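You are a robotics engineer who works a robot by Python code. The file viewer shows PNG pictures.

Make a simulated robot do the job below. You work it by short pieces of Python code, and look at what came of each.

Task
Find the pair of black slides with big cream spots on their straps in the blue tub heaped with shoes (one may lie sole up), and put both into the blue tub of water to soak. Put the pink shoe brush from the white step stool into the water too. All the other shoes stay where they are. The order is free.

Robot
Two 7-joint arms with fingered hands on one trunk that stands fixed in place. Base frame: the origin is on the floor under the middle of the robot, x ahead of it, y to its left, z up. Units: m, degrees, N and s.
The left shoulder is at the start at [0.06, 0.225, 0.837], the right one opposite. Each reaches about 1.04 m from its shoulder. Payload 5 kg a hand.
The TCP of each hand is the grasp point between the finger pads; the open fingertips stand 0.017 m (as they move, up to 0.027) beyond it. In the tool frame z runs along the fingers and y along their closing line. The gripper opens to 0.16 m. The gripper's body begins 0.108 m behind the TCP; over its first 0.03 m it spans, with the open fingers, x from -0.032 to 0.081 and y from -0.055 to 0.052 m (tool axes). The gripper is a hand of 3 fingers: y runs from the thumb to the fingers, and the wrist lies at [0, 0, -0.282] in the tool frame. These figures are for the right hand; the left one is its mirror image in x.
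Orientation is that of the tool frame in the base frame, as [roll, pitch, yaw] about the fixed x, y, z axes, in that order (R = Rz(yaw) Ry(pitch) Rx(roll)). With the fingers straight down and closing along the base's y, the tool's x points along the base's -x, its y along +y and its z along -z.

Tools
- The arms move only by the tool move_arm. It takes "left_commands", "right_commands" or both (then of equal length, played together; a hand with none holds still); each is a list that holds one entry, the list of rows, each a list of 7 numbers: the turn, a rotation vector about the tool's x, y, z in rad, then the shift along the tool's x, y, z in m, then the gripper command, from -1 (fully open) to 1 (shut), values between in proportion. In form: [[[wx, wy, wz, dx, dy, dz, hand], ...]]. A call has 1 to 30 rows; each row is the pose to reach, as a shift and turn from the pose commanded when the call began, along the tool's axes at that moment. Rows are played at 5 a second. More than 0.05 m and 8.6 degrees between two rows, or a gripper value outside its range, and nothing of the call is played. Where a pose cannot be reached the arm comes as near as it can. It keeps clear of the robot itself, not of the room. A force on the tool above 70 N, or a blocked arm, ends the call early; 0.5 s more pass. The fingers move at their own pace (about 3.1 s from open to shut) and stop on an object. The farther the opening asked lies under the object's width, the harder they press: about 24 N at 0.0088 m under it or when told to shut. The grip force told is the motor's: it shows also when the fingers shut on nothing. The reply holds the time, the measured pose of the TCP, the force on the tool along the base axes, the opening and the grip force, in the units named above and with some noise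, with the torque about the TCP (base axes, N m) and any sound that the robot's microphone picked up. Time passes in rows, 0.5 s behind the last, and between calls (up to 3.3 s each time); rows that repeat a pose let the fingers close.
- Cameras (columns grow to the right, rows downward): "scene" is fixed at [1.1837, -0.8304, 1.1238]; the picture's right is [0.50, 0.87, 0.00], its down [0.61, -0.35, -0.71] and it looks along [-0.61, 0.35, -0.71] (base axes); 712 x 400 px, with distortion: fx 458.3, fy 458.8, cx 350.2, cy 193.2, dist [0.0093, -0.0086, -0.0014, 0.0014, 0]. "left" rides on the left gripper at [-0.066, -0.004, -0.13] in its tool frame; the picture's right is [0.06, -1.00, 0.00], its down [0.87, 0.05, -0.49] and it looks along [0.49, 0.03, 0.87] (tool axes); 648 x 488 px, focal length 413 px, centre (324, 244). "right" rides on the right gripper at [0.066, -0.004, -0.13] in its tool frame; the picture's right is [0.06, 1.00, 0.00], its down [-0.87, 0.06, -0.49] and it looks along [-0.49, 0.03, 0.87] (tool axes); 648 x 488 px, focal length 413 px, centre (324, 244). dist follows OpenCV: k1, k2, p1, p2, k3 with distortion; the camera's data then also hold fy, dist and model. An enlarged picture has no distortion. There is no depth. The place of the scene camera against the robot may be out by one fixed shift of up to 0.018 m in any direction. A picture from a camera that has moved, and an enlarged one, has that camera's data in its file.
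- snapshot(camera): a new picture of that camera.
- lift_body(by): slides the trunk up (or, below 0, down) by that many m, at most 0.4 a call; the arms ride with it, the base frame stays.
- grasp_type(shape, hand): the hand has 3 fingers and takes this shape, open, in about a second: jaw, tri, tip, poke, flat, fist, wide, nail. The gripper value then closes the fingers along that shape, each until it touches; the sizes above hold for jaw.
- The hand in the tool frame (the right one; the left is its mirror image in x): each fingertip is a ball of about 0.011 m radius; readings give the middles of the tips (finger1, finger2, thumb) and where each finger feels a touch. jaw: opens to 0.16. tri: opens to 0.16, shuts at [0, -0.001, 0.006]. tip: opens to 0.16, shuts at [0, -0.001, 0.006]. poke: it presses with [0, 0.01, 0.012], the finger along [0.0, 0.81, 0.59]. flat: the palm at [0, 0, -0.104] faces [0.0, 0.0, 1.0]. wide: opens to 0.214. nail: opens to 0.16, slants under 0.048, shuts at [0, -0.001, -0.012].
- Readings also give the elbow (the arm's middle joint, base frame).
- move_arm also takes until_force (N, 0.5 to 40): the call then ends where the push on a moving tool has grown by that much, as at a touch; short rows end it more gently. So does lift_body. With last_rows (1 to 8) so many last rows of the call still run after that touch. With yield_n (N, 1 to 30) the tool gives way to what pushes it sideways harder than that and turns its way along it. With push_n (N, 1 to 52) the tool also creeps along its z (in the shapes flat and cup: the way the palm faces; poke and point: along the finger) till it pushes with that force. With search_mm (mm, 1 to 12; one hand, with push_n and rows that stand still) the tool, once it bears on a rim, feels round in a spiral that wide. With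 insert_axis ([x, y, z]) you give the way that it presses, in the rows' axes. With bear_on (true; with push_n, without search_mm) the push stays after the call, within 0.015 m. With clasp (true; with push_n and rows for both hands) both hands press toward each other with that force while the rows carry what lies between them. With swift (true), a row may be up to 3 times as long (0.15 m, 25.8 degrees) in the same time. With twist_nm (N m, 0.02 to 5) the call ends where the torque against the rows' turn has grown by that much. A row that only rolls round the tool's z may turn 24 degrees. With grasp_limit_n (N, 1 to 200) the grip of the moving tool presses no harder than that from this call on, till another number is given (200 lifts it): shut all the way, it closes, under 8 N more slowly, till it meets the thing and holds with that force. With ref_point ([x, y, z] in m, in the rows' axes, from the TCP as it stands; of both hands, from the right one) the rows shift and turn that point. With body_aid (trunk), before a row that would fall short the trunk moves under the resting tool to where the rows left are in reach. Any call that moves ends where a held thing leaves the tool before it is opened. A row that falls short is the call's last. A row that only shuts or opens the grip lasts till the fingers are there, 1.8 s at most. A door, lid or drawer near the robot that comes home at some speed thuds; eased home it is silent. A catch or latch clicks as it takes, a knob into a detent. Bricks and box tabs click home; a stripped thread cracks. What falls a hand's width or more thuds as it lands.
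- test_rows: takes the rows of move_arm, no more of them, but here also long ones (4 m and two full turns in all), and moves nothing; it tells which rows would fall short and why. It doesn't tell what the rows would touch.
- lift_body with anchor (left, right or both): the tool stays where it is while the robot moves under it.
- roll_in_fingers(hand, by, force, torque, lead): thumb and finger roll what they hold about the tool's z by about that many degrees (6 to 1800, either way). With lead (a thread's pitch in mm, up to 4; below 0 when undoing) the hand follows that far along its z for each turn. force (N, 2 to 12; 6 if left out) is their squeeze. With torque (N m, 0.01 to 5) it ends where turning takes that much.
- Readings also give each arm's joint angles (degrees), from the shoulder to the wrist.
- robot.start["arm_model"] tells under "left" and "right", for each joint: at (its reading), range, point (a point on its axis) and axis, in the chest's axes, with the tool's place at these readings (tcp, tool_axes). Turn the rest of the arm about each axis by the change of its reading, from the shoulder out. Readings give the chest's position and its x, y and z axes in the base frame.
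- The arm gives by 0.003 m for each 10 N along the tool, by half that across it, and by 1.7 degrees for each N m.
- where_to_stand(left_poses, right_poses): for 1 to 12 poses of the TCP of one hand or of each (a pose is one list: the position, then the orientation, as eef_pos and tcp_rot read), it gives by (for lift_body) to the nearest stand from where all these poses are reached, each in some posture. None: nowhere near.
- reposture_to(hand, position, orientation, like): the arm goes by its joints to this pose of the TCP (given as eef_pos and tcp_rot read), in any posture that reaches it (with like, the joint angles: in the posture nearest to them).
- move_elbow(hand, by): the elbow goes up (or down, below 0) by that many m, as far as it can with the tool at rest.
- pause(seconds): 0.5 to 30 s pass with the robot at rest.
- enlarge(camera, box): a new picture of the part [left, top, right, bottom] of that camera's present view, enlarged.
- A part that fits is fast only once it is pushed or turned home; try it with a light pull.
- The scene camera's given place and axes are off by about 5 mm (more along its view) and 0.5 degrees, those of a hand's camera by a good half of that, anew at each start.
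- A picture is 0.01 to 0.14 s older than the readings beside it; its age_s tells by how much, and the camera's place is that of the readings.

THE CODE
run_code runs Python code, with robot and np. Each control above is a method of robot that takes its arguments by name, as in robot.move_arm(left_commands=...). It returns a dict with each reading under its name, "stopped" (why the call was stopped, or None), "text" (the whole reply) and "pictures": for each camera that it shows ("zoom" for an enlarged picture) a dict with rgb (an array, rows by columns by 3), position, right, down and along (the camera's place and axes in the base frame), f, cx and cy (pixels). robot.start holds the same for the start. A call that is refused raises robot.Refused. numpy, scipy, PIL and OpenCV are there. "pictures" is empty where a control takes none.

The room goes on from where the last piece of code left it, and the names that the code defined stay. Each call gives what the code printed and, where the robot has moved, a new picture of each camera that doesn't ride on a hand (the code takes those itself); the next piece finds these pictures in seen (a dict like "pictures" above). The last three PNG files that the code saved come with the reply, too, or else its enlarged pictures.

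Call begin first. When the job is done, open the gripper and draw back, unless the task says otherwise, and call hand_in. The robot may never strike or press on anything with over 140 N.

Request:
begin()

```text
The code runs in /workdir/runs/start0.
time_s: 0.0
left_eef_pos: [0.5286, -0.0599, 0.454]
left_tcp_rot: [-180.0, 0.0, 180.0]
left_force: [-0.1, -0.2, 0.2]
left_ft_torque: [-0.02, -0.01, 0.01]
left_gripper_width: 0.16
left_gripper_force: 0.1
left_shape: jaw
left_fingertips: [[-0.0149, 0.0908, 0.0062], [0.0156, 0.0911, 0.0062], [0.0005, -0.0921, 0.0045]]
left_joint angles: [-44.0, 68.6, -23.7, 97.6, 3.3, 31.8, 104.0]
left_elbow: [0.3463, 0.0226, 1.0313]
right_eef_pos: [0.0699, -0.6852, 0.4726]
right_tcp_rot: [-179.9, -0.1, 179.9]
right_force: [0.7, 0.6, -0.6]
right_ft_torque: [0.03, -0.03, -0.03]
right_gripper_width: 0.1599
right_gripper_force: 0.0
right_shape: jaw
right_fingertips: [[0.0145, 0.0898, 0.0073], [-0.0151, 0.0895, 0.0068], [0.0005, -0.0921, 0.0051]]
right_joint angles: [63.2, 30.6, -32.3, 116.1, 37.6, 25.9, 135.5]
right_elbow: [0.1468, -0.5409, 1.069]
trunk travel left (down, up): [-0.225, 0.365]
chest position: [0.0007, -0.0004, 0.8366]
chest axes: [[1.0, 0.0002, -0.0001], [-0.0002, 1.0, 0.0002], [0.0001, -0.0002, 1.0]]
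at 0 s; pictures: scene
```

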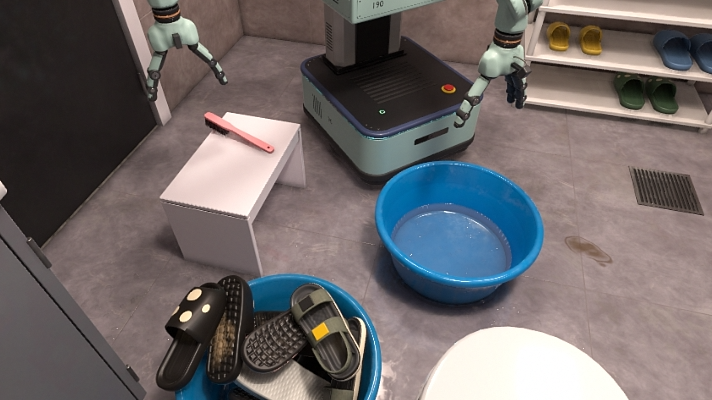

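```python
from PIL import Image
import json
def save(p,name):
    Image.fromarray(np.asarray(p['rgb']).astype(np.uint8)).save(name)
print(robot.start.keys())
print(robot.start['arm_model'])
s=robot.start['pictures']['scene']
print({k:v for k,v in s.items() if k!='rgb'})
r=robot.enlarge(camera='scene',box=[140,250,407,400]); save(r['pictures']['zoom'],'a.png'); print({k:v for k,v in r['pictures']['zoom'].items() if k!='rgb'})
r=robot.snapshot(camera='left'); save(r['pictures']['left'],'b.png');print(r['text'])
r=robot.snapshot(camera='right'); save(r['pictures']['right'],'c.png')
print({k:v for k,v in r['pictures']['right'].items() if k!='rgb'})
```

```text
dict_keys(['stopped', 'text', 'time_s', 'left_eef_pos', 'left_tcp_rot', 'left_force', 'left_ft_torque', 'left_gripper_width', 'left_gripper_force', 'left_shape', 'left_fingertips', 'left_joint angles', 'left_elbow', 'right_eef_pos', 'right_tcp_rot', 'right_force', 'right_ft_torque', 'right_gripper_width', 'right_gripper_force', 'right_shape', 'right_fingertips', 'right_joint angles', 'right_elbow', 'trunk travel left (down, up)', 'chest position', 'chest axes', 'pictures', 'arm_model'])
{'left': {'at': [-44.03, 68.56, -23.72, 97.56, 3.26, 31.84, 103.96], 'range': [[-129.0, 129.0], [-84.0, 118.0], [-147.0, 147.0], [2.0, 147.0], [-164.0, 164.0], [-164.0, 164.0], [-172.0, 172.0]], 'point': [[0.06, 0.1664, -0.1604], [0.06, 0.225, 0.0], [0.1406, 0.1669, 0.0682], [0.349, 0.022, 0.1952], [0.4258, -0.0175, 0.1125], [0.5286, -0.0592, -0.1006], [0.5286, -0.0592, -0.1706]], 'axis': [[-0.0001, 0.3431, 0.9393], [0.6951, 0.6753, -0.2467], [-0.6692, 0.4822, -0.5654], [0.5306, 0.8428, 0.0908], [-0.4278, 0.1737, 0.8871], [0.2087, 0.8405, 0.4999], [-0.0001, 0.0003, 1.0]], 'slides': [False, False, False, False, False, False, False], 'tcp':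 [0.5286, -0.0593, -0.3823], 'tool_axes': [[-1.0, -0.0001, -0.0001], [-0.0001, 1.0, -0.0003], [0.0001, -0.0003, -1.0]]}, 'right': {'at': [63.15, 30.64, -32.26, 116.06, 37.6, 25.89, 135.51], 'range': [[-129.0, 129.0], [-84.0, 118.0], [-147.0, 147.0], [2.0, 147.0], [-164.0, 164.0], [-164.0, 164.0], [-172.0, 172.0]], 'point': [[0.06, -0.1661, -0.1603], [0.06, -0.2246, 0.0001], [0.0877, -0.3116, 0.0788], [0.1466, -0.5414, 0.2346], [0.1257, -0.6125, 0.1407], [0.0696, -0.6849, -0.0814], [0.0696, -0.685, -0.1514]], 'axis': [[0.0001, 0.3427, -0.9395], [0.8922, 0.4242, 0.1548], [0.2301, -0.722, 0.6525], [0.9619, 0.067, -0.2651], [-0.2337, -0.3014, -0.9244], [0.618, -0.6073, -0.4993], [0.0002, -0.0012, -1.0]], 'slides': [False, False, False, False, False, False, False], 'tcp': [0.0696, -0.6853, -0.3631], 'tool_axes': [[-1.0, -0.0002, -0.0002], [-0.0002, 1.0, -0.0012], [0.0002, -0.0012, -1.0]]}}
{'position': array([ 1.1837, -0.8304,  1.1238]), 'right': array([0.498 , 0.8672, 0.    ]), 'down': array([ 0.6139, -0.3526, -0.7062]), 'along': array([-0.6124,  0.3517, -0.708 ]), 'f': 458.3, 'cx': 350.2, 'cy': 193.2, 'fy': 458.8, 'dist': array([ 0.0093, -0.0086, -0.0014,  0.0014,  0.    ]), 'model': 'radial', 'age_s': 0.101}
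{'position': array([ 1.1837, -0.8304,  1.1238]), 'right': array([0.498 , 0.8672, 0.    ]), 'down': array([ 0.6139, -0.3526, -0.7062]), 'along': array([-0.6124,  0.3517, -0.708 ]), 'f': 1213.8, 'cx': 559.5, 'cy': -150.4, 'age_s': 0.101}
taken
{'position': array([ 0.0045, -0.6896,  0.6035]), 'right': array([-6.24e-02,  9.98e-01,  6.00e-04]), 'down': array([0.8687, 0.0541, 0.4924]), 'along': array([ 0.4914,  0.0312, -0.8704]), 'f': 413.4, 'cx': 324.0, 'cy': 244.0, 'age_s': 0.035}
at 0 s; pictures: a.png, b.png, c.png
```

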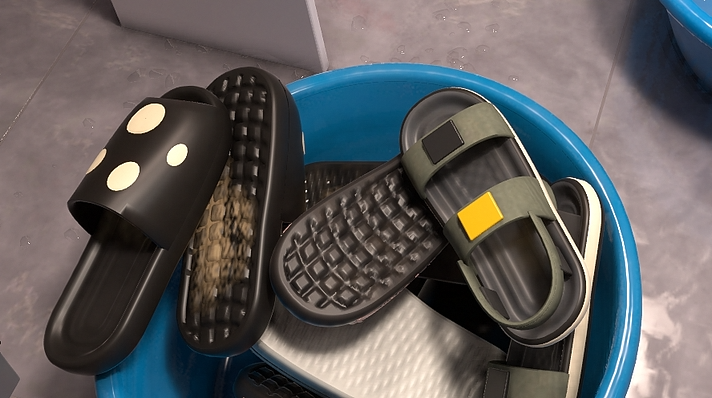

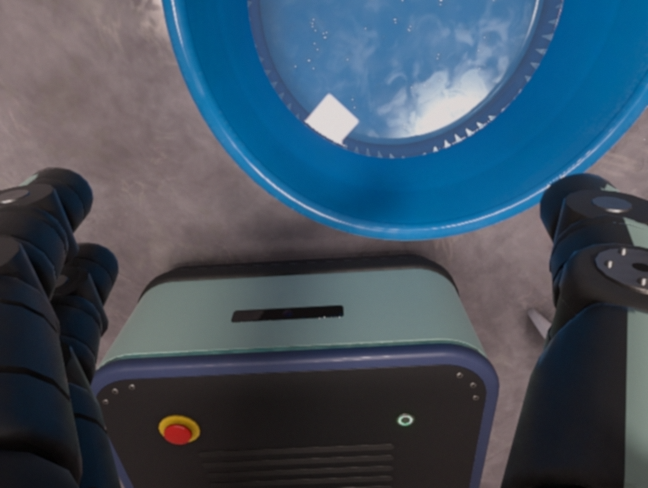

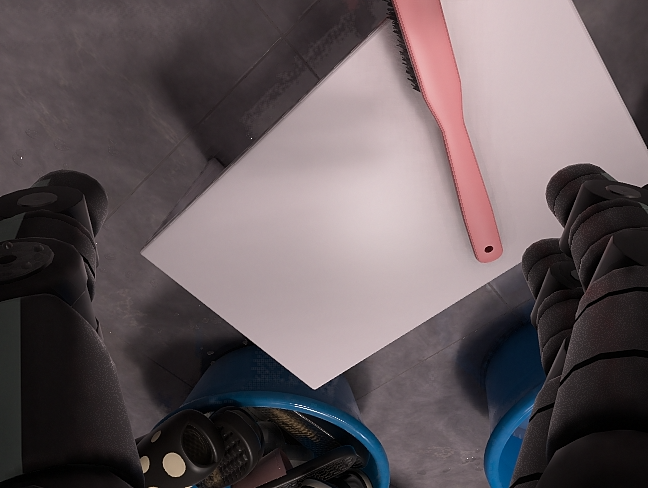

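```python
from scipy.spatial.transform import Rotation as Rot, Slerp
import cv2
np.set_printoptions(precision=4,suppress=True,linewidth=150)
def ray(p,u,v):
    if 'dist' in p:
        K=np.array([[p['f'],0,p['cx']],[0,p.get('fy',p['f']),p['cy']],[0,0,1.]])
        x,y=cv2.undistortPoints(np.array([[[u,v]]],float),K,np.array(p['dist'],float))[0,0]
    else:
        x=(u-p['cx'])/p['f'];y=(v-p['cy'])/p['f']
    d=np.array(p['along'])+x*np.array(p['right'])+y*np.array(p['down'])
    return np.array(p['position']),d/np.linalg.norm(d)
def atz(p,u,v,z):
    o,d=ray(p,u,v); return o+d*(z-o[2])/d[2]
def tri(*obs):
    A=np.zeros((3,3));b=np.zeros(3);rs=[]
    for p,u,v in obs:
        o,d=ray(p,u,v);M=np.eye(3)-np.outer(d,d);A+=M;b+=M@o;rs.append((o,d))
    X=np.linalg.solve(A,b)
    return X,[round(float(np.linalg.norm(np.cross(X-o,d))),4) for o,d in rs]
def proj(p,X):
    d=np.array(X)-np.array(p['position']);z=d@np.array(p['along'])
    return np.array([p['cx']+p['f']*(d@np.array(p['right']))/z,p['cy']+p['f']*(d@np.array(p['down']))/z])
S0=robot.start['pictures']['scene']
R0=r['pictures']['right']
print('brush handle hole',tri((S0,270,150),(R0,488,250)))
print('stool corner',tri((S0,247,217),(R0,315,389)))
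print('stool corner',tri((S0,160,198),(R0,140,253)))
print('spot',tri((S0,194,294),(R0,174,464)))
for uv in [(375,213),(543,232),(450,161),(470,283)]:
    print(uv,atz(S0,*uv,0.18),atz(S0,*uv,0.22))
for uv in [(380,360),(290,275),(176,395)]:
    print(uv,atz(S0,*uv,0.18),atz(S0,*uv,0.22))
r=robot.enlarge(camera='scene',box=[150,265,290,400]); save(r['pictures']['zoom'],'a.png'); Z1=r['pictures']['zoom']
r=robot.enlarge(camera='scene',box=[180,95,310,170]); save(r['pictures']['zoom'],'b.png'); Z2=r['pictures']['zoom']
r=robot.enlarge(camera='right',box=[100,350,400,488]); save(r['pictures']['zoom'],'c.png')
```

```text
brush handle hole (array([ 0.1859, -0.5254,  0.2775]), [0.0023, 0.0023])
stool corner (array([ 0.388 , -0.6739,  0.2683]), [0.002, 0.002])
stool corner (array([ 0.2132, -0.8469,  0.2702]), [0.0022, 0.0022])
spot (array([ 0.5418, -0.8538,  0.2685]), [0.002, 0.002])
(375, 213) [ 0.4693 -0.3404  0.18  ] [ 0.4996 -0.3612  0.22  ]
(543, 232) [0.7515 0.0124 0.18  ] [ 0.7698 -0.0233  0.22  ]
(450, 161) [ 0.3996 -0.0208  0.18  ] [ 0.4328 -0.0551  0.22  ]
(470, 283) [ 0.7796 -0.2627  0.18  ] [ 0.7967 -0.2867  0.22  ]
(380, 360) [ 0.8346 -0.5568  0.18  ] [ 0.8494 -0.5684  0.22  ]
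(290, 275) [ 0.5406 -0.6326  0.18  ] [ 0.5678 -0.641   0.22  ]
(176, 395) [ 0.6913 -0.9542  0.18  ] [ 0.7122 -0.9489  0.22  ]
at 0 s; pictures: a.png, b.png, c.png
```

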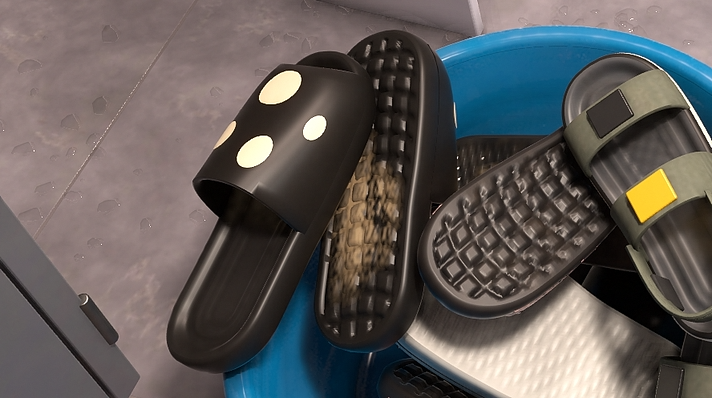

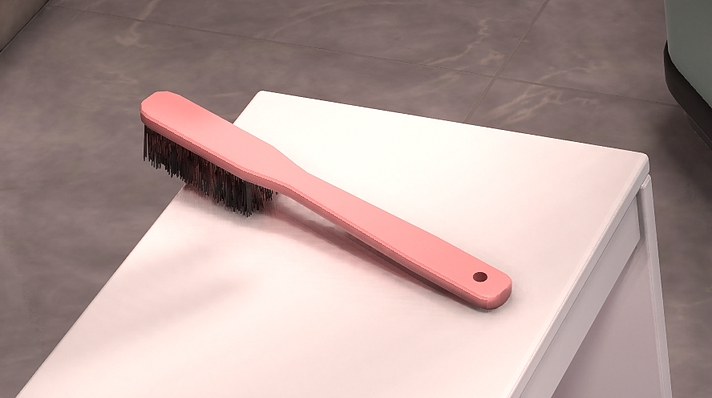

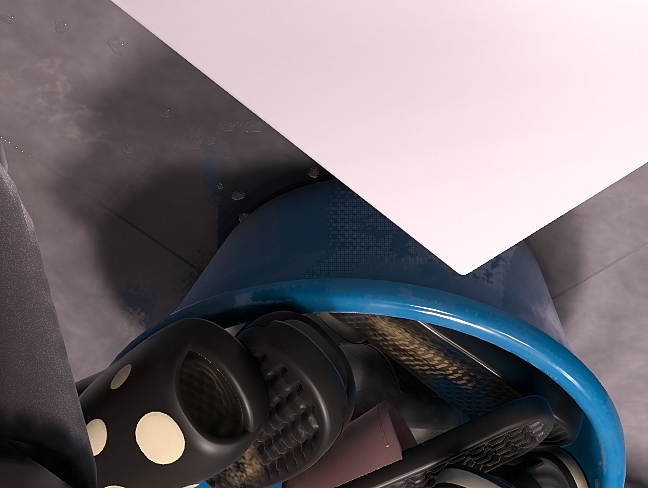

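```python
ST={'last':robot.start}
def upd(r):
    if 'right_eef_pos' in r: ST['last']=r
    return r
def pose(h):
    r=ST['last']; return np.array(r[h+'_eef_pos'],float),Rot.from_euler('xyz',r[h+'_tcp_rot'],degrees=True)
GR={'left':-1.0,'right':-1.0}
def w2g(w): return float(np.clip(1-2*w/0.16,-1,1))
def brief(r,h='right'):
    print('t',r.get('time_s'),'stopped',r.get('stopped'),'| pos',r.get(h+'_eef_pos'),'rot',r.get(h+'_tcp_rot'),'F',r.get(h+'_force'),'T',r.get(h+'_ft_torque'),'w',r.get(h+'_gripper_width'),'gf',r.get(h+'_gripper_force'),'q',r.get(h+'_joint angles'),'elb',r.get(h+'_elbow'),'chest',r.get('chest position'))
    ex=[l for l in r['text'].split('\n') if not any(l.startswith(k) for k in ('time_s','left_','right_','trunk travel','chest '))]
    ex+=[l for l in r['text'].split('\n') if 'touch' in l and l.startswith(h)]
    if ex: print('   ',ex)
def mkrows(h,P,R=None,g=None,step=0.03,astep=6.0,nmin=1):
    p0,R0_=pose(h)
    if R is None: R=R0_
    if g is None: g=GR[h]
    d=R0_.inv().apply(np.array(P,float)-p0); rv=(R0_.inv()*R).as_rotvec()
    n=int(max(nmin,np.ceil(np.linalg.norm(d)/step),np.ceil(np.degrees(np.linalg.norm(rv))/astep)))
    return [list(map(float,list(rv*i/n)+list(d*i/n)+[g])) for i in range(1,n+1)]
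def move(h,P,R=None,g=None,step=0.03,astep=6.0,hold=0,quiet=False,**kw):
    if g is not None: GR[h]=g
    for k in range(6):
        rows=mkrows(h,P,R,g,step,astep)
        last=len(rows)+hold<=30
        rows=rows+[rows[-1]]*hold if last else rows[:min(30,len(rows)-1)]
        r=upd(robot.move_arm(**{h+'_commands':[rows]},**kw))
        if last or r['stopped']: break
    if not quiet: brief(r,h)
    return r
def test(h,P,R=None):
    rows=mkrows(h,P,R,None,0.05,8.5)[:30]
    r=robot.test_rows(**{h+'_commands':[rows]}); print(r['text']); return r
def grip(h,g,n=3,**kw):
    GR[h]=g
    r=upd(robot.move_arm(**{h+'_commands':[[[0,0,0,0,0,0,g]]*n]},**kw)); brief(r,h); return r
def frame(z,y):
    z=np.array(z,float);z/=np.linalg.norm(z);y=np.array(y,float);y-=z*(y@z);y/=np.linalg.norm(y)
    return Rot.from_matrix(np.column_stack([np.cross(y,z),y,z]))
def dirv(a): return np.array([np.cos(np.radians(a)),np.sin(np.radians(a)),0])
def down(yaw,tilt=0,tdir=None):
    # yaw: heading of tool -x (0: as at start); tilt: fingers lean outward toward heading tdir
    R=Rot.from_euler('z',yaw,degrees=True)*Rot.from_euler('xyz',[180,0,180],degrees=True)
    if tilt:
        t=dirv(yaw if tdir is None else tdir); ax=np.cross([0,0,-1],t)
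        R=Rot.from_rotvec(ax*np.radians(tilt))*R
    return R
def eul(R): return [round(float(a),2) for a in R.as_euler('xyz',degrees=True)]
def snap(c,name=None):
    p=robot.snapshot(camera=c)['pictures'][c]
    if name: save(p,name)
    return p
def zoom(c,box,name=None):
    p=robot.enlarge(camera=c,box=box)['pictures']['zoom']
    if name: save(p,name)
    return p
print(down(0).as_matrix(), down(-45,20).as_matrix())
for uv in [(140,400),(135,385),(45,250),(165,125),(245,35),(420,400),(500,327),(628,400),(262,276),(185,258),(305,187)]:
    print(uv,atz(S0,*uv,0.0),atz(S0,*uv,0.4))
print(robot.where_to_stand(right_poses=[[0.45,-0.68,0.5]+eul(down(-45,0))])['text'])
print(robot.where_to_stand(right_poses=[[0.6,-0.87,0.25]+eul(down(-45,25))])['text'])
print(robot.where_to_stand(right_poses=[[0.6,-0.87,0.25]+eul(down(-45,15))])['text'])
print(robot.where_to_stand(right_poses=[[0.6,-0.87,0.25]+eul(down(-45,35))])['text'])
```

```text
[[-1.  0.  0.]
 [ 0.  1.  0.]
 [ 0.  0. -1.]] [[-0.6645  0.7071  0.2418]
 [ 0.6645  0.7071 -0.2418]
 [-0.342   0.     -0.9397]]
(140, 400) [ 0.5664 -1.0556  0.    ] [ 0.7861 -0.9755  0.4   ]
(135, 385) [ 0.5236 -1.0584  0.    ] [ 0.7586 -0.9773  0.4   ]
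(45, 250) [-0.0418 -1.2118  0.    ] [ 0.3944 -1.076   0.4   ]
(165, 125) [-0.5015 -0.7306  0.    ] [ 0.0983 -0.7661  0.4   ]
(245, 35) [-1.0825 -0.1682  0.    ] [-0.2759 -0.4039  0.4   ]
(420, 400) [ 0.8989 -0.4751 -0.    ] [ 1.0003 -0.6016  0.4   ]
(500, 327) [ 0.8503 -0.1765  0.    ] [ 0.969  -0.4092  0.4   ]
(628, 400) [ 1.1449 -0.0457  0.    ] [ 1.1587 -0.325   0.4   ]
(262, 276) [ 0.3802 -0.6677  0.    ] [ 0.6662 -0.7256  0.4   ]
(185, 258) [ 0.2028 -0.8457  0.    ] [ 0.5519 -0.8403  0.4   ]
(305, 187) [ 0.106  -0.3945  0.    ] [ 0.4896 -0.5497  0.4   ]
by: 0.0
by: None
by: None
by: -0.2
at 0 s; pictures: scene
```

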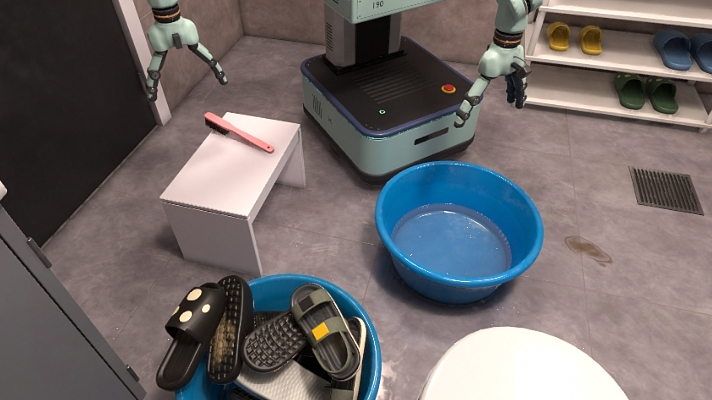

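```python
test('right',[0.45,-0.68,0.52],down(-40))
r=move('right',[0.2,-0.685,0.52],down(-15))
r=move('right',[0.45,-0.68,0.52],down(-40),hold=2)
R1=snap('right','a.png')
```

```text
every row is in reach
right fingertips at the last pose, as now bent (base frame): [[0.496, -0.601, 0.515], [0.519, -0.62, 0.515], [0.391, -0.75, 0.517]]
t 1.5 stopped None | pos [0.1997, -0.6857, 0.5204] rot [-179.9, 0.1, 165.1] F [0.1, -0.4, 0.4] T [-0.01, 0.03, 0.01] w 0.16 gf 0.0 q [29.2, 35.4, -57.7, 113.1, 38.2, 39.2, 160.5] elb [0.2617, -0.4731, 1.0848] chest [0.0005, -0.0004, 0.8366]
    ["right joints allow a turn about the tool's z of: [80.0, -360.0]"]
t 4.4 stopped None | pos [0.4513, -0.6788, 0.5187] rot [179.7, 0.0, 140.2] F [-0.1, 0.1, -0.6] T [-0.01, 0.0, -0.03] w 0.16 gf 0.1 q [13.4, 99.0, -119.9, 87.4, 61.1, 123.0, 172.5] elb [0.4423, -0.3283, 0.7532] chest [-0.0009, -0.0002, 0.8385]
    ["right joints allow a turn about the tool's z of: [20.0, -360.0]"]
at 4 s; pictures: scene, a.png
```

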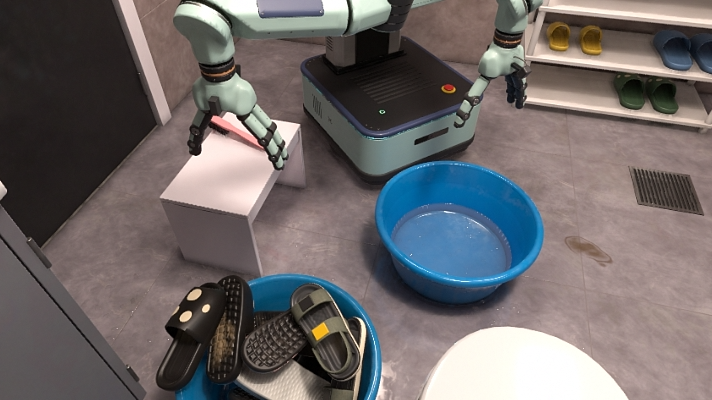

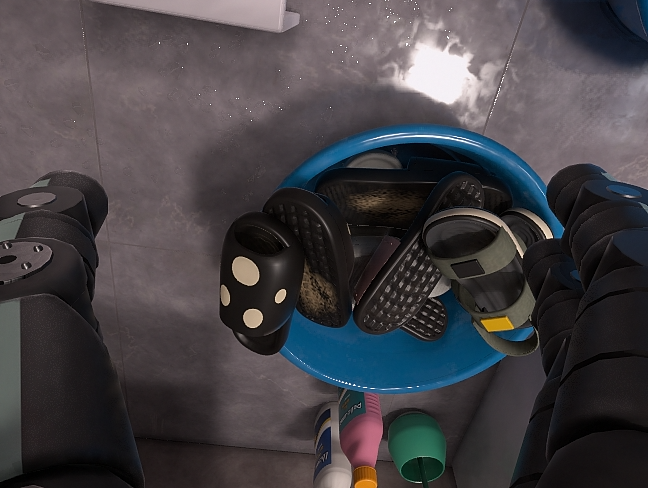

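```python
def gam(p,name,g=0.6):
    a=np.asarray(p['rgb']).astype(float)/255; Image.fromarray((a**g*255).astype(np.uint8)).save(name)
Za=zoom('right',[200,170,440,370]); gam(Za,'a.png')
Zb=zoom('right',[290,130,560,350]); gam(Zb,'b.png')
Zc=zoom('scene',[215,270,300,340]); gam(Zc,'c.png')
```

```text
at 4 s; pictures: a.png, b.png, c.png
```

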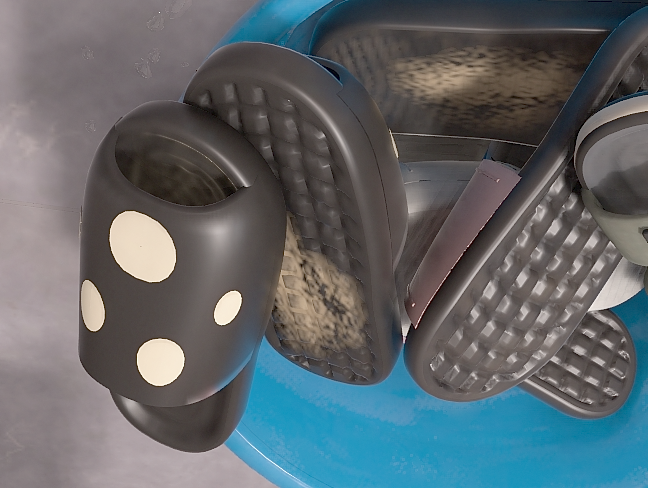

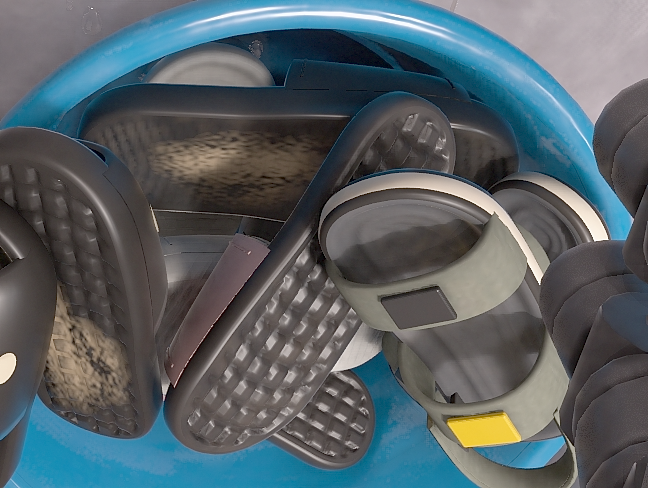

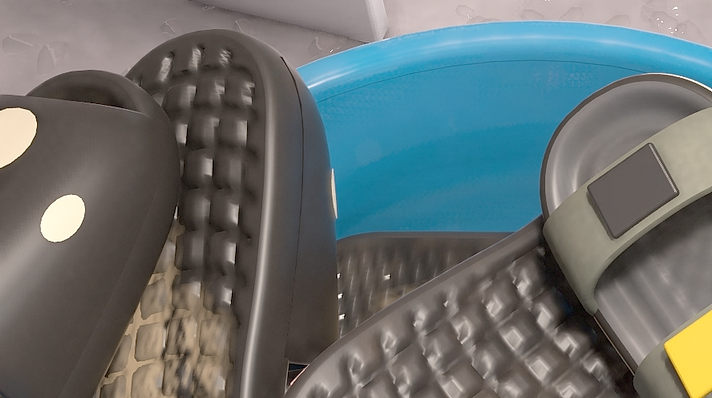

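```python
for n,a,b in [('big',(280,87),(143,246)),('low',(255,152),(160,361)),('small',(315,128),(228,307)),('left',(225,134),(92,305)),('heel1',(205,368),(185,448)),('toe1',(330,55),(175,104)),('toe2',(392,32),(250,47)),('heel2',(360,348),(350,383)),('spot2',(455,116),(394,143))]:
    print(n,tri((Z1,*a),(Za,*b)))
for uv in [(527,105),(712,130),(545,0)]: print(uv,atz(S0,*uv,0.0),atz(S0,*uv,0.5))
r=upd(robot.lift_body(by=-0.2,anchor='both')); brief(r,'right'); brief(r,'left')
test('left',[0.68,-0.13,0.5],down(0))
```

```text
big (array([ 0.5466, -0.8521,  0.2724]), [0.0003, 0.0003])
low (array([ 0.5958, -0.8826,  0.2812]), [0.0009, 0.0009])
small (array([ 0.5938, -0.8409,  0.2749]), [0.001, 0.001])
left (array([ 0.5601, -0.8976,  0.2651]), [0.0002, 0.0002])
heel1 (array([ 0.6909, -0.9602,  0.2118]), [0.0005, 0.0005])
toe1 (array([ 0.5118, -0.8105,  0.2373]), [0.0003, 0.0003])
toe2 (array([ 0.5119, -0.7641,  0.2348]), [0.0027, 0.0027])
heel2 (array([ 0.7211, -0.8649,  0.193 ]), [0.0014, 0.0014])
spot2 (array([ 0.5963, -0.746 ,  0.2162]), [0.0015, 0.0015])
(527, 105) [0.1273 0.6459 0.    ] [ 0.5973 -0.011   0.5   ]
(712, 130) [0.623  1.1536 0.    ] [0.8725 0.2709 0.5   ]
(545, 0) [-0.6123  1.5295  0.    ] [0.1867 0.4795 0.5   ]
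t 7.9 stopped None | pos [0.4504, -0.6797, 0.5195] rot [179.8, 0.1, 140.2] F [-1.0, -0.3, -0.2] T [0.0, -0.03, 0.01] w 0.16 gf 0.0 q [6.8, 77.5, -122.6, 82.4, 35.1, 130.2, 167.7] elb [0.4422, -0.3329, 0.7128] chest [-0.0007, 0.0005, 0.6398]
t 7.9 stopped None | pos [0.5278, -0.0587, 0.4547] rot [-180.0, 0.0, 180.0] F [0.5, 0.5, 1.2] T [-0.01, -0.02, 0.03] w 0.16 gf 0.1 q [-53.6, 49.8, -30.4, 97.7, -7.3, 55.7, 100.4] elb [0.2678, 0.067, 0.9445] chest [-0.0007, 0.0005, 0.6398]
every row is in reach
left fingertips at the last pose, as now bent (base frame): [[0.696, -0.04, 0.494], [0.666, -0.04, 0.494], [0.681, -0.223, 0.495]]
at 8 s; pictures: scene
```

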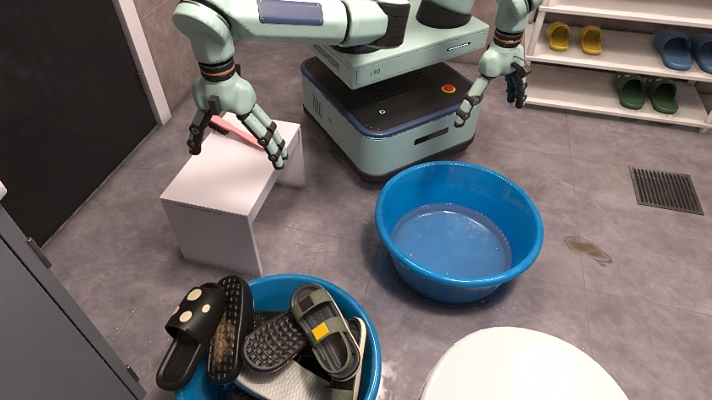

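```python
r=move('left',[0.70,-0.12,0.5],down(0),hold=2)
L1=snap('left','a.png')
Zw=zoom('scene',[360,140,560,310],'b.png')
```

```text
t 9.9 stopped None | pos [0.6997, -0.1216, 0.4971] rot [179.9, -0.1, 180.0] F [0.1, 0.0, 0.0] T [0.02, -0.03, -0.01] w 0.16 gf 0.0 q [-38.6, 74.2, -29.8, 36.3, -19.2, 98.5, 84.7] elb [0.3817, 0.0331, 0.7939] chest [-0.0007, 0.0005, 0.6398]
    ["left joints allow a turn about the tool's z of: [270.0, -100.0]"]
at 10 s; pictures: scene, a.png, b.png
```

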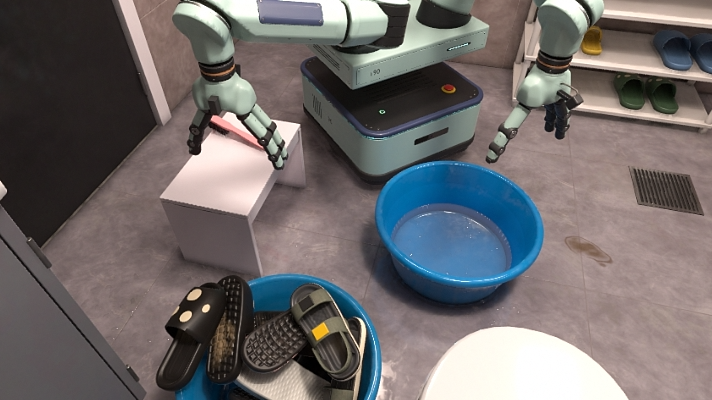

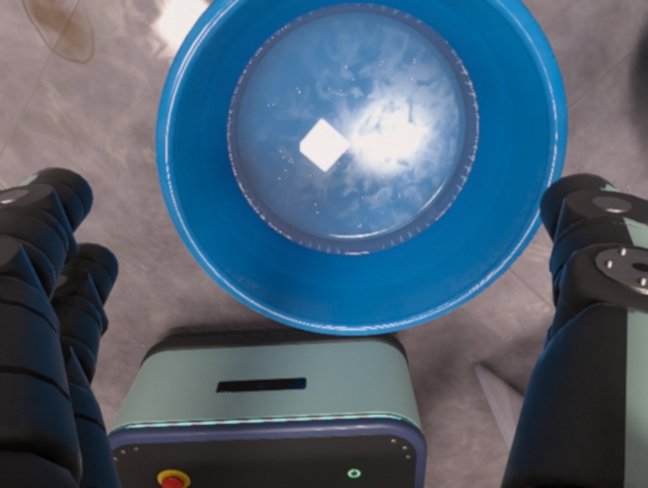

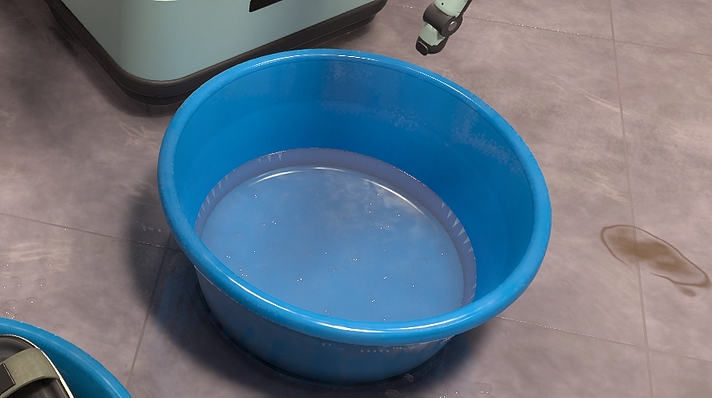

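```python
from scipy.optimize import least_squares
def fitc(obs,x0):
    def f(x):
        return [np.linalg.norm(atz(p,u,v,x[2])[:2]-x[:2])-x[3] for p,pts in obs for u,v in pts]
    s=least_squares(f,x0); return s.x,np.abs(s.fun).max()
print('rim outer',fitc([(L1,[(156,140),(212,2),(530,10),(568,120),(370,335),(200,265),(500,278)]),(Zw,[(158,185),(330,49),(551,215),(380,343),(220,72),(480,103),(490,317),(230,295)])],[0.6,-0.17,0.2,0.22]))
print('water',fitc([(L1,[(227,135),(355,3),(480,125),(355,254),(265,222),(445,215)]),(Zw,[(196,225),(315,148),(476,265),(240,168),(420,185)])],[0.6,-0.17,0.06,0.17]))
print('bottom',fitc([(L1,[(238,135),(355,12),(467,130),(355,238)]),(Zw,[(202,235),(315,167),(463,280),(410,202)])],[0.6,-0.17,0.01,0.17]))
print('shoe tub',fitc([(R1,[(410,124),(300,165),(520,165),(400,393),(300,368),(480,372)]),(S0,[(290,274),(382,362),(350,294),(176,395),(376,395)])],[0.68,-0.76,0.2,0.22]))
test('left',[0.55,0.25,0.55],down(0))
r=move('left',[0.55,0.25,0.55],down(0))
```

```text
rim outer (array([ 0.5965, -0.1561,  0.1876,  0.2265]), np.float64(0.003616717202692188))
water (array([ 0.5992, -0.157 ,  0.0561,  0.175 ]), np.float64(0.003010036936700128))
bottom (array([ 0.6002, -0.1572,  0.0275,  0.1652]), np.float64(0.0034494670731138044))
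shoe tub (array([ 0.7264, -0.7424,  0.1837,  0.2156]), np.float64(0.009471047721461734))
every row is in reach
left fingertips at the last pose, as now bent (base frame): [[0.566, 0.342, 0.546], [0.536, 0.342, 0.546], [0.551, 0.159, 0.547]]
t 13.2 stopped None | pos [0.5518, 0.2508, 0.5509] rot [-179.9, 0.1, 180.0] F [0.4, -0.4, -0.2] T [-0.04, 0.0, -0.01] w 0.16 gf 0.0 q [-35.9, 25.6, -40.5, 103.9, -22.1, 65.1, 73.1] elb [0.2373, 0.2539, 1.0012] chest [-0.0007, 0.0005, 0.6397]
    ["left joints allow a turn about the tool's z of: [260.0, -220.0]"]
at 13 s; pictures: scene
```

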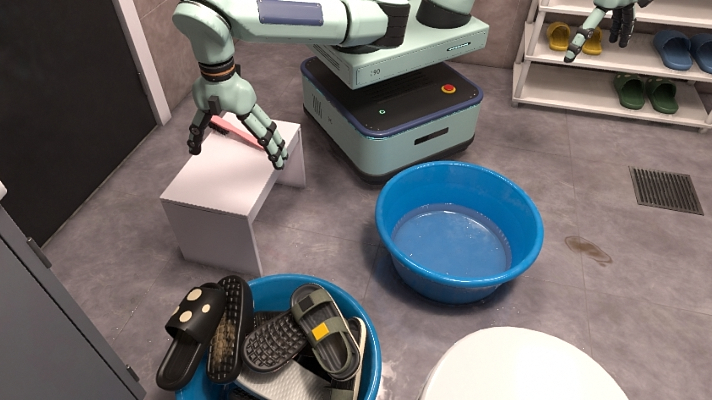

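```python
test('right',[0.45,-0.68,0.52],down(55))
r=move('right',[0.45,-0.68,0.52],down(55),astep=8)
test('right',[0.48,-0.70,0.5],down(143))
r=move('right',[0.48,-0.70,0.5],down(143),astep=8)
test('right',[0.56,-0.80,0.46],down(143,32,-37))
```

```text
every row is in reach
right fingertips at the last pose, as now bent (base frame): [[0.368, -0.64, 0.514], [0.385, -0.616, 0.514], [0.525, -0.733, 0.515]]
t 16.0 stopped None | pos [0.4506, -0.6793, 0.52] rot [-180.0, -0.1, -124.9] F [-0.4, -1.2, -0.6] T [0.01, -0.02, 0.02] w 0.16 gf 0.1 q [-0.7, 60.1, -101.6, 81.9, 28.9, 101.3, 95.6] elb [0.4081, -0.3256, 0.8207] chest [-0.0004, -0.0001, 0.6366]
    ["right joints allow a turn about the tool's z of: [120.0, -320.0]"]
every row is in reach
right fingertips at the last pose, as now bent (base frame): [[0.437, -0.781, 0.494], [0.413, -0.763, 0.494], [0.535, -0.627, 0.495]]
t 18.6 stopped None | pos [0.4791, -0.7011, 0.499] rot [179.8, 0.2, -36.9] F [0.0, 0.2, 0.1] T [-0.02, 0.01, 0.03] w 0.16 gf 0.1 q [5.4, 47.4, -76.2, 73.6, 14.9, 85.7, 28.9] elb [0.3557, -0.3796, 0.8626] chest [-0.0003, -0.0001, 0.6361]
    ["right joints allow a turn about the tool's z of: [200.0, -240.0]"]
every row is in reach
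right fingertips at the last pose, as now bent (base frame): [[0.518, -0.881, 0.463], [0.497, -0.866, 0.447], [0.618, -0.728, 0.457]]
at 19 s; pictures: scene
```

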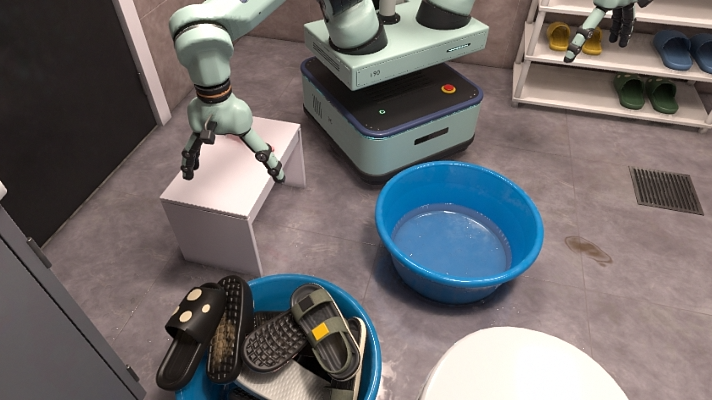

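```python
r=move('right',[0.58,-0.81,0.45],down(143,32,-37),hold=2)
R2=snap('right'); gam(R2,'a.png')
Zd=zoom('right',[170,40,490,281]); gam(Zd,'b.png')
```

```text
t 20.3 stopped None | pos [0.5812, -0.8082, 0.4497] rot [-179.6, -32.0, -37.9] F [0.4, -0.1, 0.2] T [0.03, 0.0, 0.0] w 0.16 gf 0.1 q [13.7, 48.7, -64.2, 77.4, 58.3, 44.9, 19.7] elb [0.3555, -0.4129, 0.8351] chest [-0.0007, 0.0001, 0.6371]
    ["right joints allow a turn about the tool's z of: [160.0, -270.0]"]
at 20 s; pictures: scene, a.png, b.png
```

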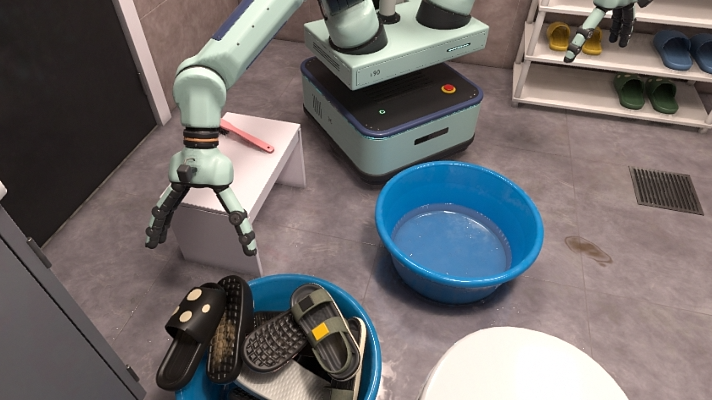

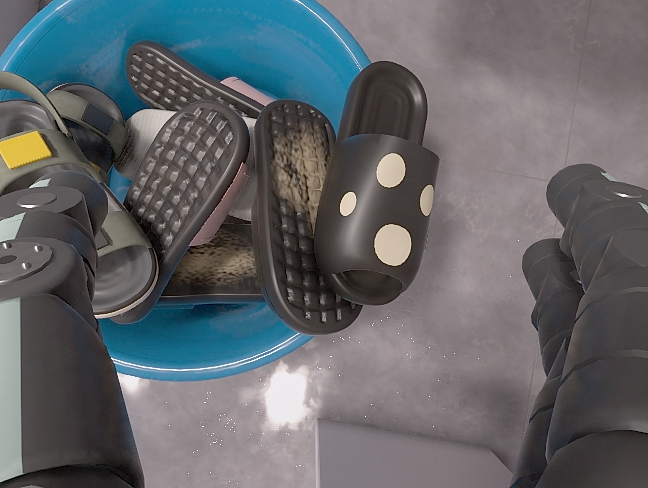

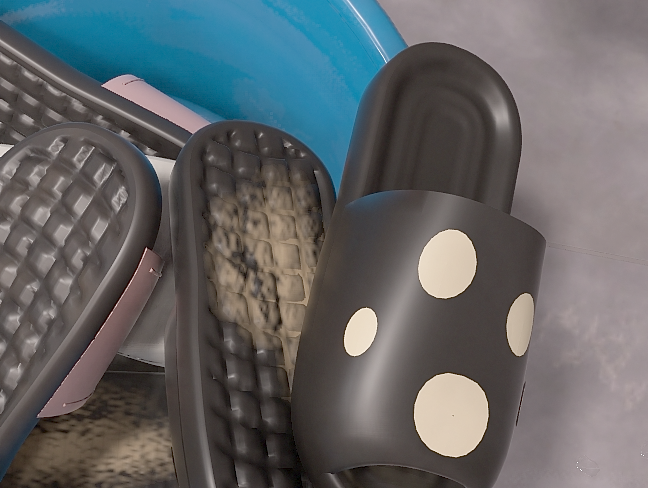

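```python
Rv=down(143,32,-37); yv=Rv.apply([0,1,0])
r=move('right',np.array([0.60,-0.825,0.40])+0.07*yv,Rv,hold=3)
R3=snap('right'); gam(R3,'a.png')
r=move('right',np.array([0.60,-0.825,0.40])+0.0*yv,Rv,hold=3)
R4=snap('right'); gam(R4,'b.png')
r=move('right',np.array([0.60,-0.825,0.40])-0.09*yv,Rv,hold=3)
R5=snap('right'); gam(R5,'c.png')
```

```text
t 21.8 stopped None | pos [0.5571, -0.8834, 0.4011] rot [179.9, -31.9, -36.6] F [1.2, -0.2, -0.8] T [0.0, 0.0, -0.03] w 0.16 gf 0.1 q [28.3, 54.9, -59.0, 63.5, 58.6, 49.5, 16.7] elb [0.3448, -0.4794, 0.7726] chest [-0.0007, 0.0001, 0.6371]
    ["right joints allow a turn about the tool's z of: [160.0, -250.0]"]
t 23.1 stopped None | pos [0.6011, -0.8262, 0.4009] rot [179.8, -32.0, -37.0] F [0.0, -0.1, 0.2] T [-0.02, 0.01, 0.01] w 0.16 gf 0.0 q [19.2, 54.8, -60.8, 70.4, 60.8, 44.0, 20.4] elb [0.3686, -0.434, 0.7879] chest [-0.0007, 0.0001, 0.637]
    ["right joints allow a turn about the tool's z of: [160.0, -270.0]"]
t 24.8 stopped None | pos [0.6539, -0.7517, 0.4006] rot [179.9, -32.1, -37.1] F [0.5, 0.5, 0.3] T [-0.02, 0.0, -0.02] w 0.16 gf 0.1 q [8.9, 56.2, -62.8, 75.8, 62.2, 38.7, 26.8] elb [0.3948, -0.3775, 0.8038] chest [-0.0007, 0.0002, 0.6376]
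    ["right joints allow a turn about the tool's z of: [150.0, -290.0]"]
at 25 s; pictures: scene, a.png, b.png, c.png
```

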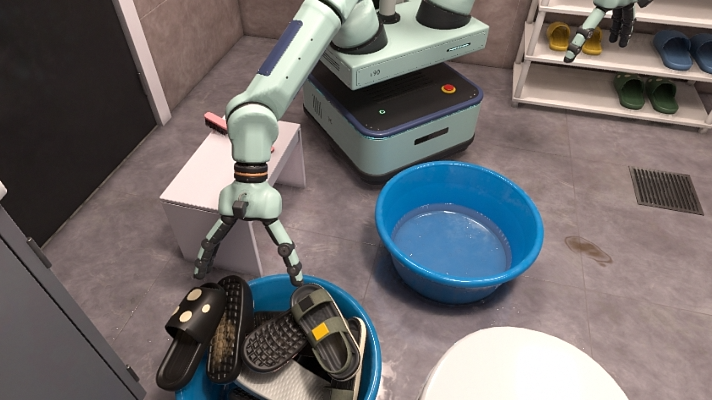

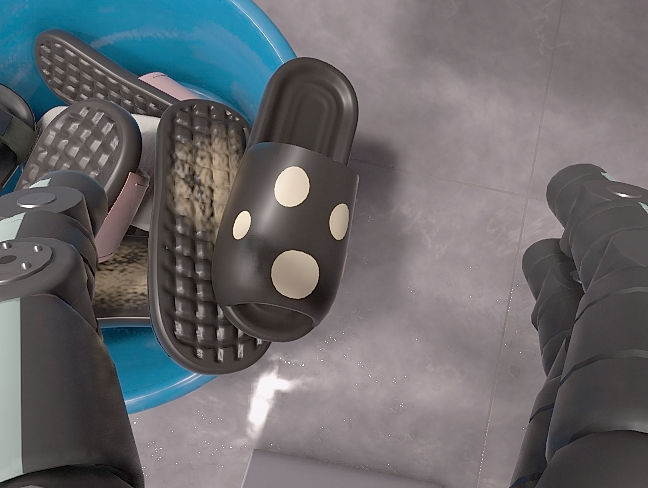

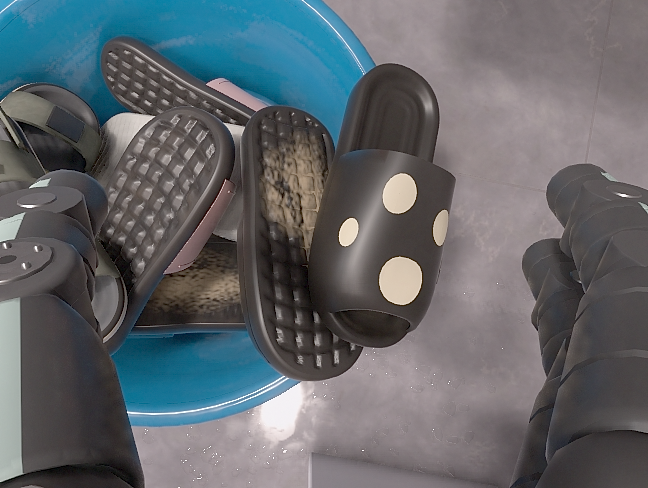

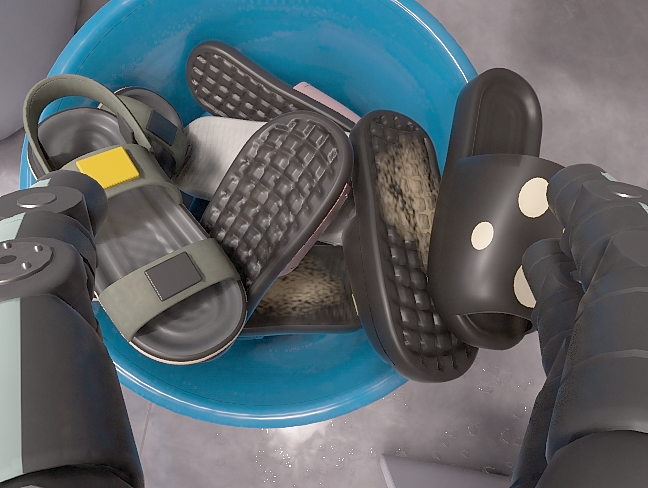

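```python
def gray(p): 
    g=cv2.cvtColor(np.asarray(p['rgb']).astype(np.uint8),cv2.COLOR_RGB2GRAY).astype(np.float32)/255
    return cv2.GaussianBlur(g**0.5,(0,0),0.7)
def sweep(ref,others,zs,win=13):
    H,W=ref['rgb'].shape[:2]
    u,v=np.meshgrid(np.arange(W),np.arange(H))
    D=np.array(ref['along'])+((u-ref['cx'])/ref['f'])[...,None]*np.array(ref['right'])+((v-ref['cy'])/ref['f'])[...,None]*np.array(ref['down'])
    o=np.array(ref['position']);g0=gray(ref);bl=lambda a:cv2.blur(a,(win,win))
    m0=bl(g0);s0=np.sqrt(np.maximum(bl(g0*g0)-m0*m0,0)+1e-5)
    gs=[gray(p) for p in others];sc=[]
    for z in zs:
        X=o+D*((z-o[2])/D[...,2])[...,None];c=[]
        for p,g in zip(others,gs):
            d=X-np.array(p['position']);zz=d@np.array(p['along'])
            uu=(p['cx']+p['f']*(d@np.array(p['right']))/zz).astype(np.float32);vv=(p['cy']+p['f']*(d@np.array(p['down']))/zz).astype(np.float32)
            w=cv2.remap(g,uu,vv,cv2.INTER_LINEAR);m=bl(w);s=np.sqrt(np.maximum(bl(w*w)-m*m,0)+1e-5)
            c.append((bl(w*g0)-m*m0)/(s*s0))
        c=np.sort(np.array(c),0)[-2:].mean(0) if len(c)>1 else c[0]
        sc.append(c)
    sc=np.array(sc);i=sc.argmax(0);Z=np.array(zs)[i];conf=sc.max(0)
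    return Z,conf,o+D*((Z-o[2])/D[...,2])[...,None]
from PIL import ImageDraw
def showz(ref,Z,conf,name,box,th=0.6,st=18,k=3):
    a=(np.asarray(ref['rgb']).astype(float)/255)**0.6*255
    im=Image.fromarray(a.astype(np.uint8)).crop(box).resize(((box[2]-box[0])*k,(box[3]-box[1])*k),Image.BICUBIC);d=ImageDraw.Draw(im)
    for v in range(box[1]+5,box[3],st):
        for u in range(box[0]+5,box[2],st):
            if conf[v,u]>th:
                x,y=(u-box[0])*k,(v-box[1])*k; d.ellipse([x-2,y-2,x+2,y+2],fill=(255,0,0)); d.text((x+3,y-5),str(int(round(Z[v,u]*1000))),fill=(0,255,0))
    im.save(name)
Z,conf,X=sweep(R4,[R2,R3,R5],np.arange(0.08,0.30,0.002))
showz(R4,Z,conf,'a.png',(150,40,480,400),st=13)
for n,a,b in [('big',(400,280),(294,274)),('low',(399,193),(292,186)),('small',(348,232),(241,224)),('left',(440,228),(339,221))]:
    print(n,tri((R4,*a),(R3,*b)))
```

```text
big (array([ 0.5497, -0.8591,  0.2631]), [0.0003, 0.0003])
low (array([ 0.5996, -0.8906,  0.2702]), [0.0005, 0.0005])
small (array([ 0.5972, -0.8478,  0.2666]), [0.0008, 0.0008])
left (array([ 0.563 , -0.9056,  0.254 ]), [0.0008, 0.0008])
at 25 s; pictures: a.png
```

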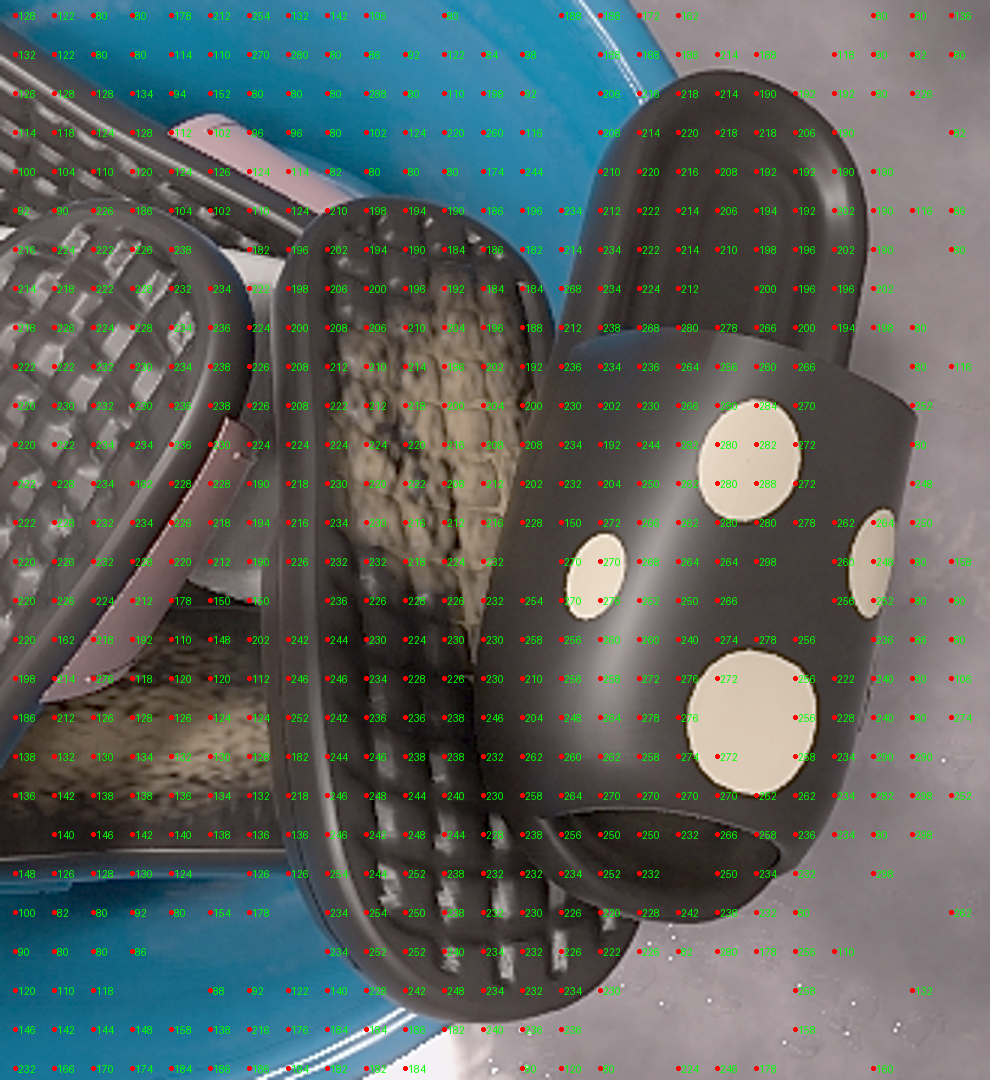

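```python
def polypts(X,conf,poly,th=0.7):
    m=np.zeros(conf.shape,np.uint8);cv2.fillPoly(m,[np.array(poly,np.int32)],1)
    return X[(m>0)&(conf>th)]
def fitplane(P):
    keep=np.ones(len(P),bool)
    for t in [0.02,0.01,0.006,0.005]:
        c=P[keep].mean(0);n=np.linalg.svd(P[keep]-c,full_matrices=False)[2][2];n*=np.sign(n[2]);keep=np.abs((P-c)@n)<t
    return c,n,keep.mean()
def onplane(p,u,v,c,n):
    o,d=ray(p,u,v);return o+d*((c-o)@n)/(d@n)
c2,n2,k=fitplane(polypts(X,conf,[(262,120),(315,125),(325,170),(305,240),(305,310),(340,350),(310,365),(280,345),(262,260)]));print(c2,n2,k)
c1,n1,k=fitplane(polypts(X,conf,[(360,85),(390,70),(425,85),(432,115),(428,145),(350,140)]));print(c1,n1,k)
for nm,a,b,c in [('heel1',(392,64),(307,57),(500,69)),('toe1',(378,347),(282,342),(497,349)),('heel2',(282,105),(200,99),(385,110)),('toe2',(318,381),(218,374),(432,382))]:
    print(nm,tri((R4,*a),(R3,*b),(R5,*c)))
Ze=zoom('right',[330,50,590,400]); gam(Ze,'a.png')
im=Image.fromarray(((np.asarray(R3['rgb'])/255.)**0.55*255).astype(np.uint8)).crop((130,40,380,390)).resize((750,1050),Image.BICUBIC);im.save('b.png')
```

```text
[ 0.6238 -0.8169  0.2222] [-0.0361 -0.5031  0.8635] 0.733035560900189
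[ 0.6581 -0.9386  0.2081] [-0.2706 -0.3988  0.8762] 0.7113656783468104
heel1 (array([ 0.6917, -0.9627,  0.213 ]), [0.0008, 0.001, 0.0005])
toe1 (array([ 0.5124, -0.822 ,  0.233 ]), [0.0006, 0.0004, 0.0003])
heel2 (array([ 0.7208, -0.8709,  0.1898]), [0.0002, 0.0004, 0.0004])
toe2 (array([ 0.5173, -0.7684,  0.2269]), [0.0018, 0.0012, 0.0008])
at 25 s; pictures: a.png, b.png
```

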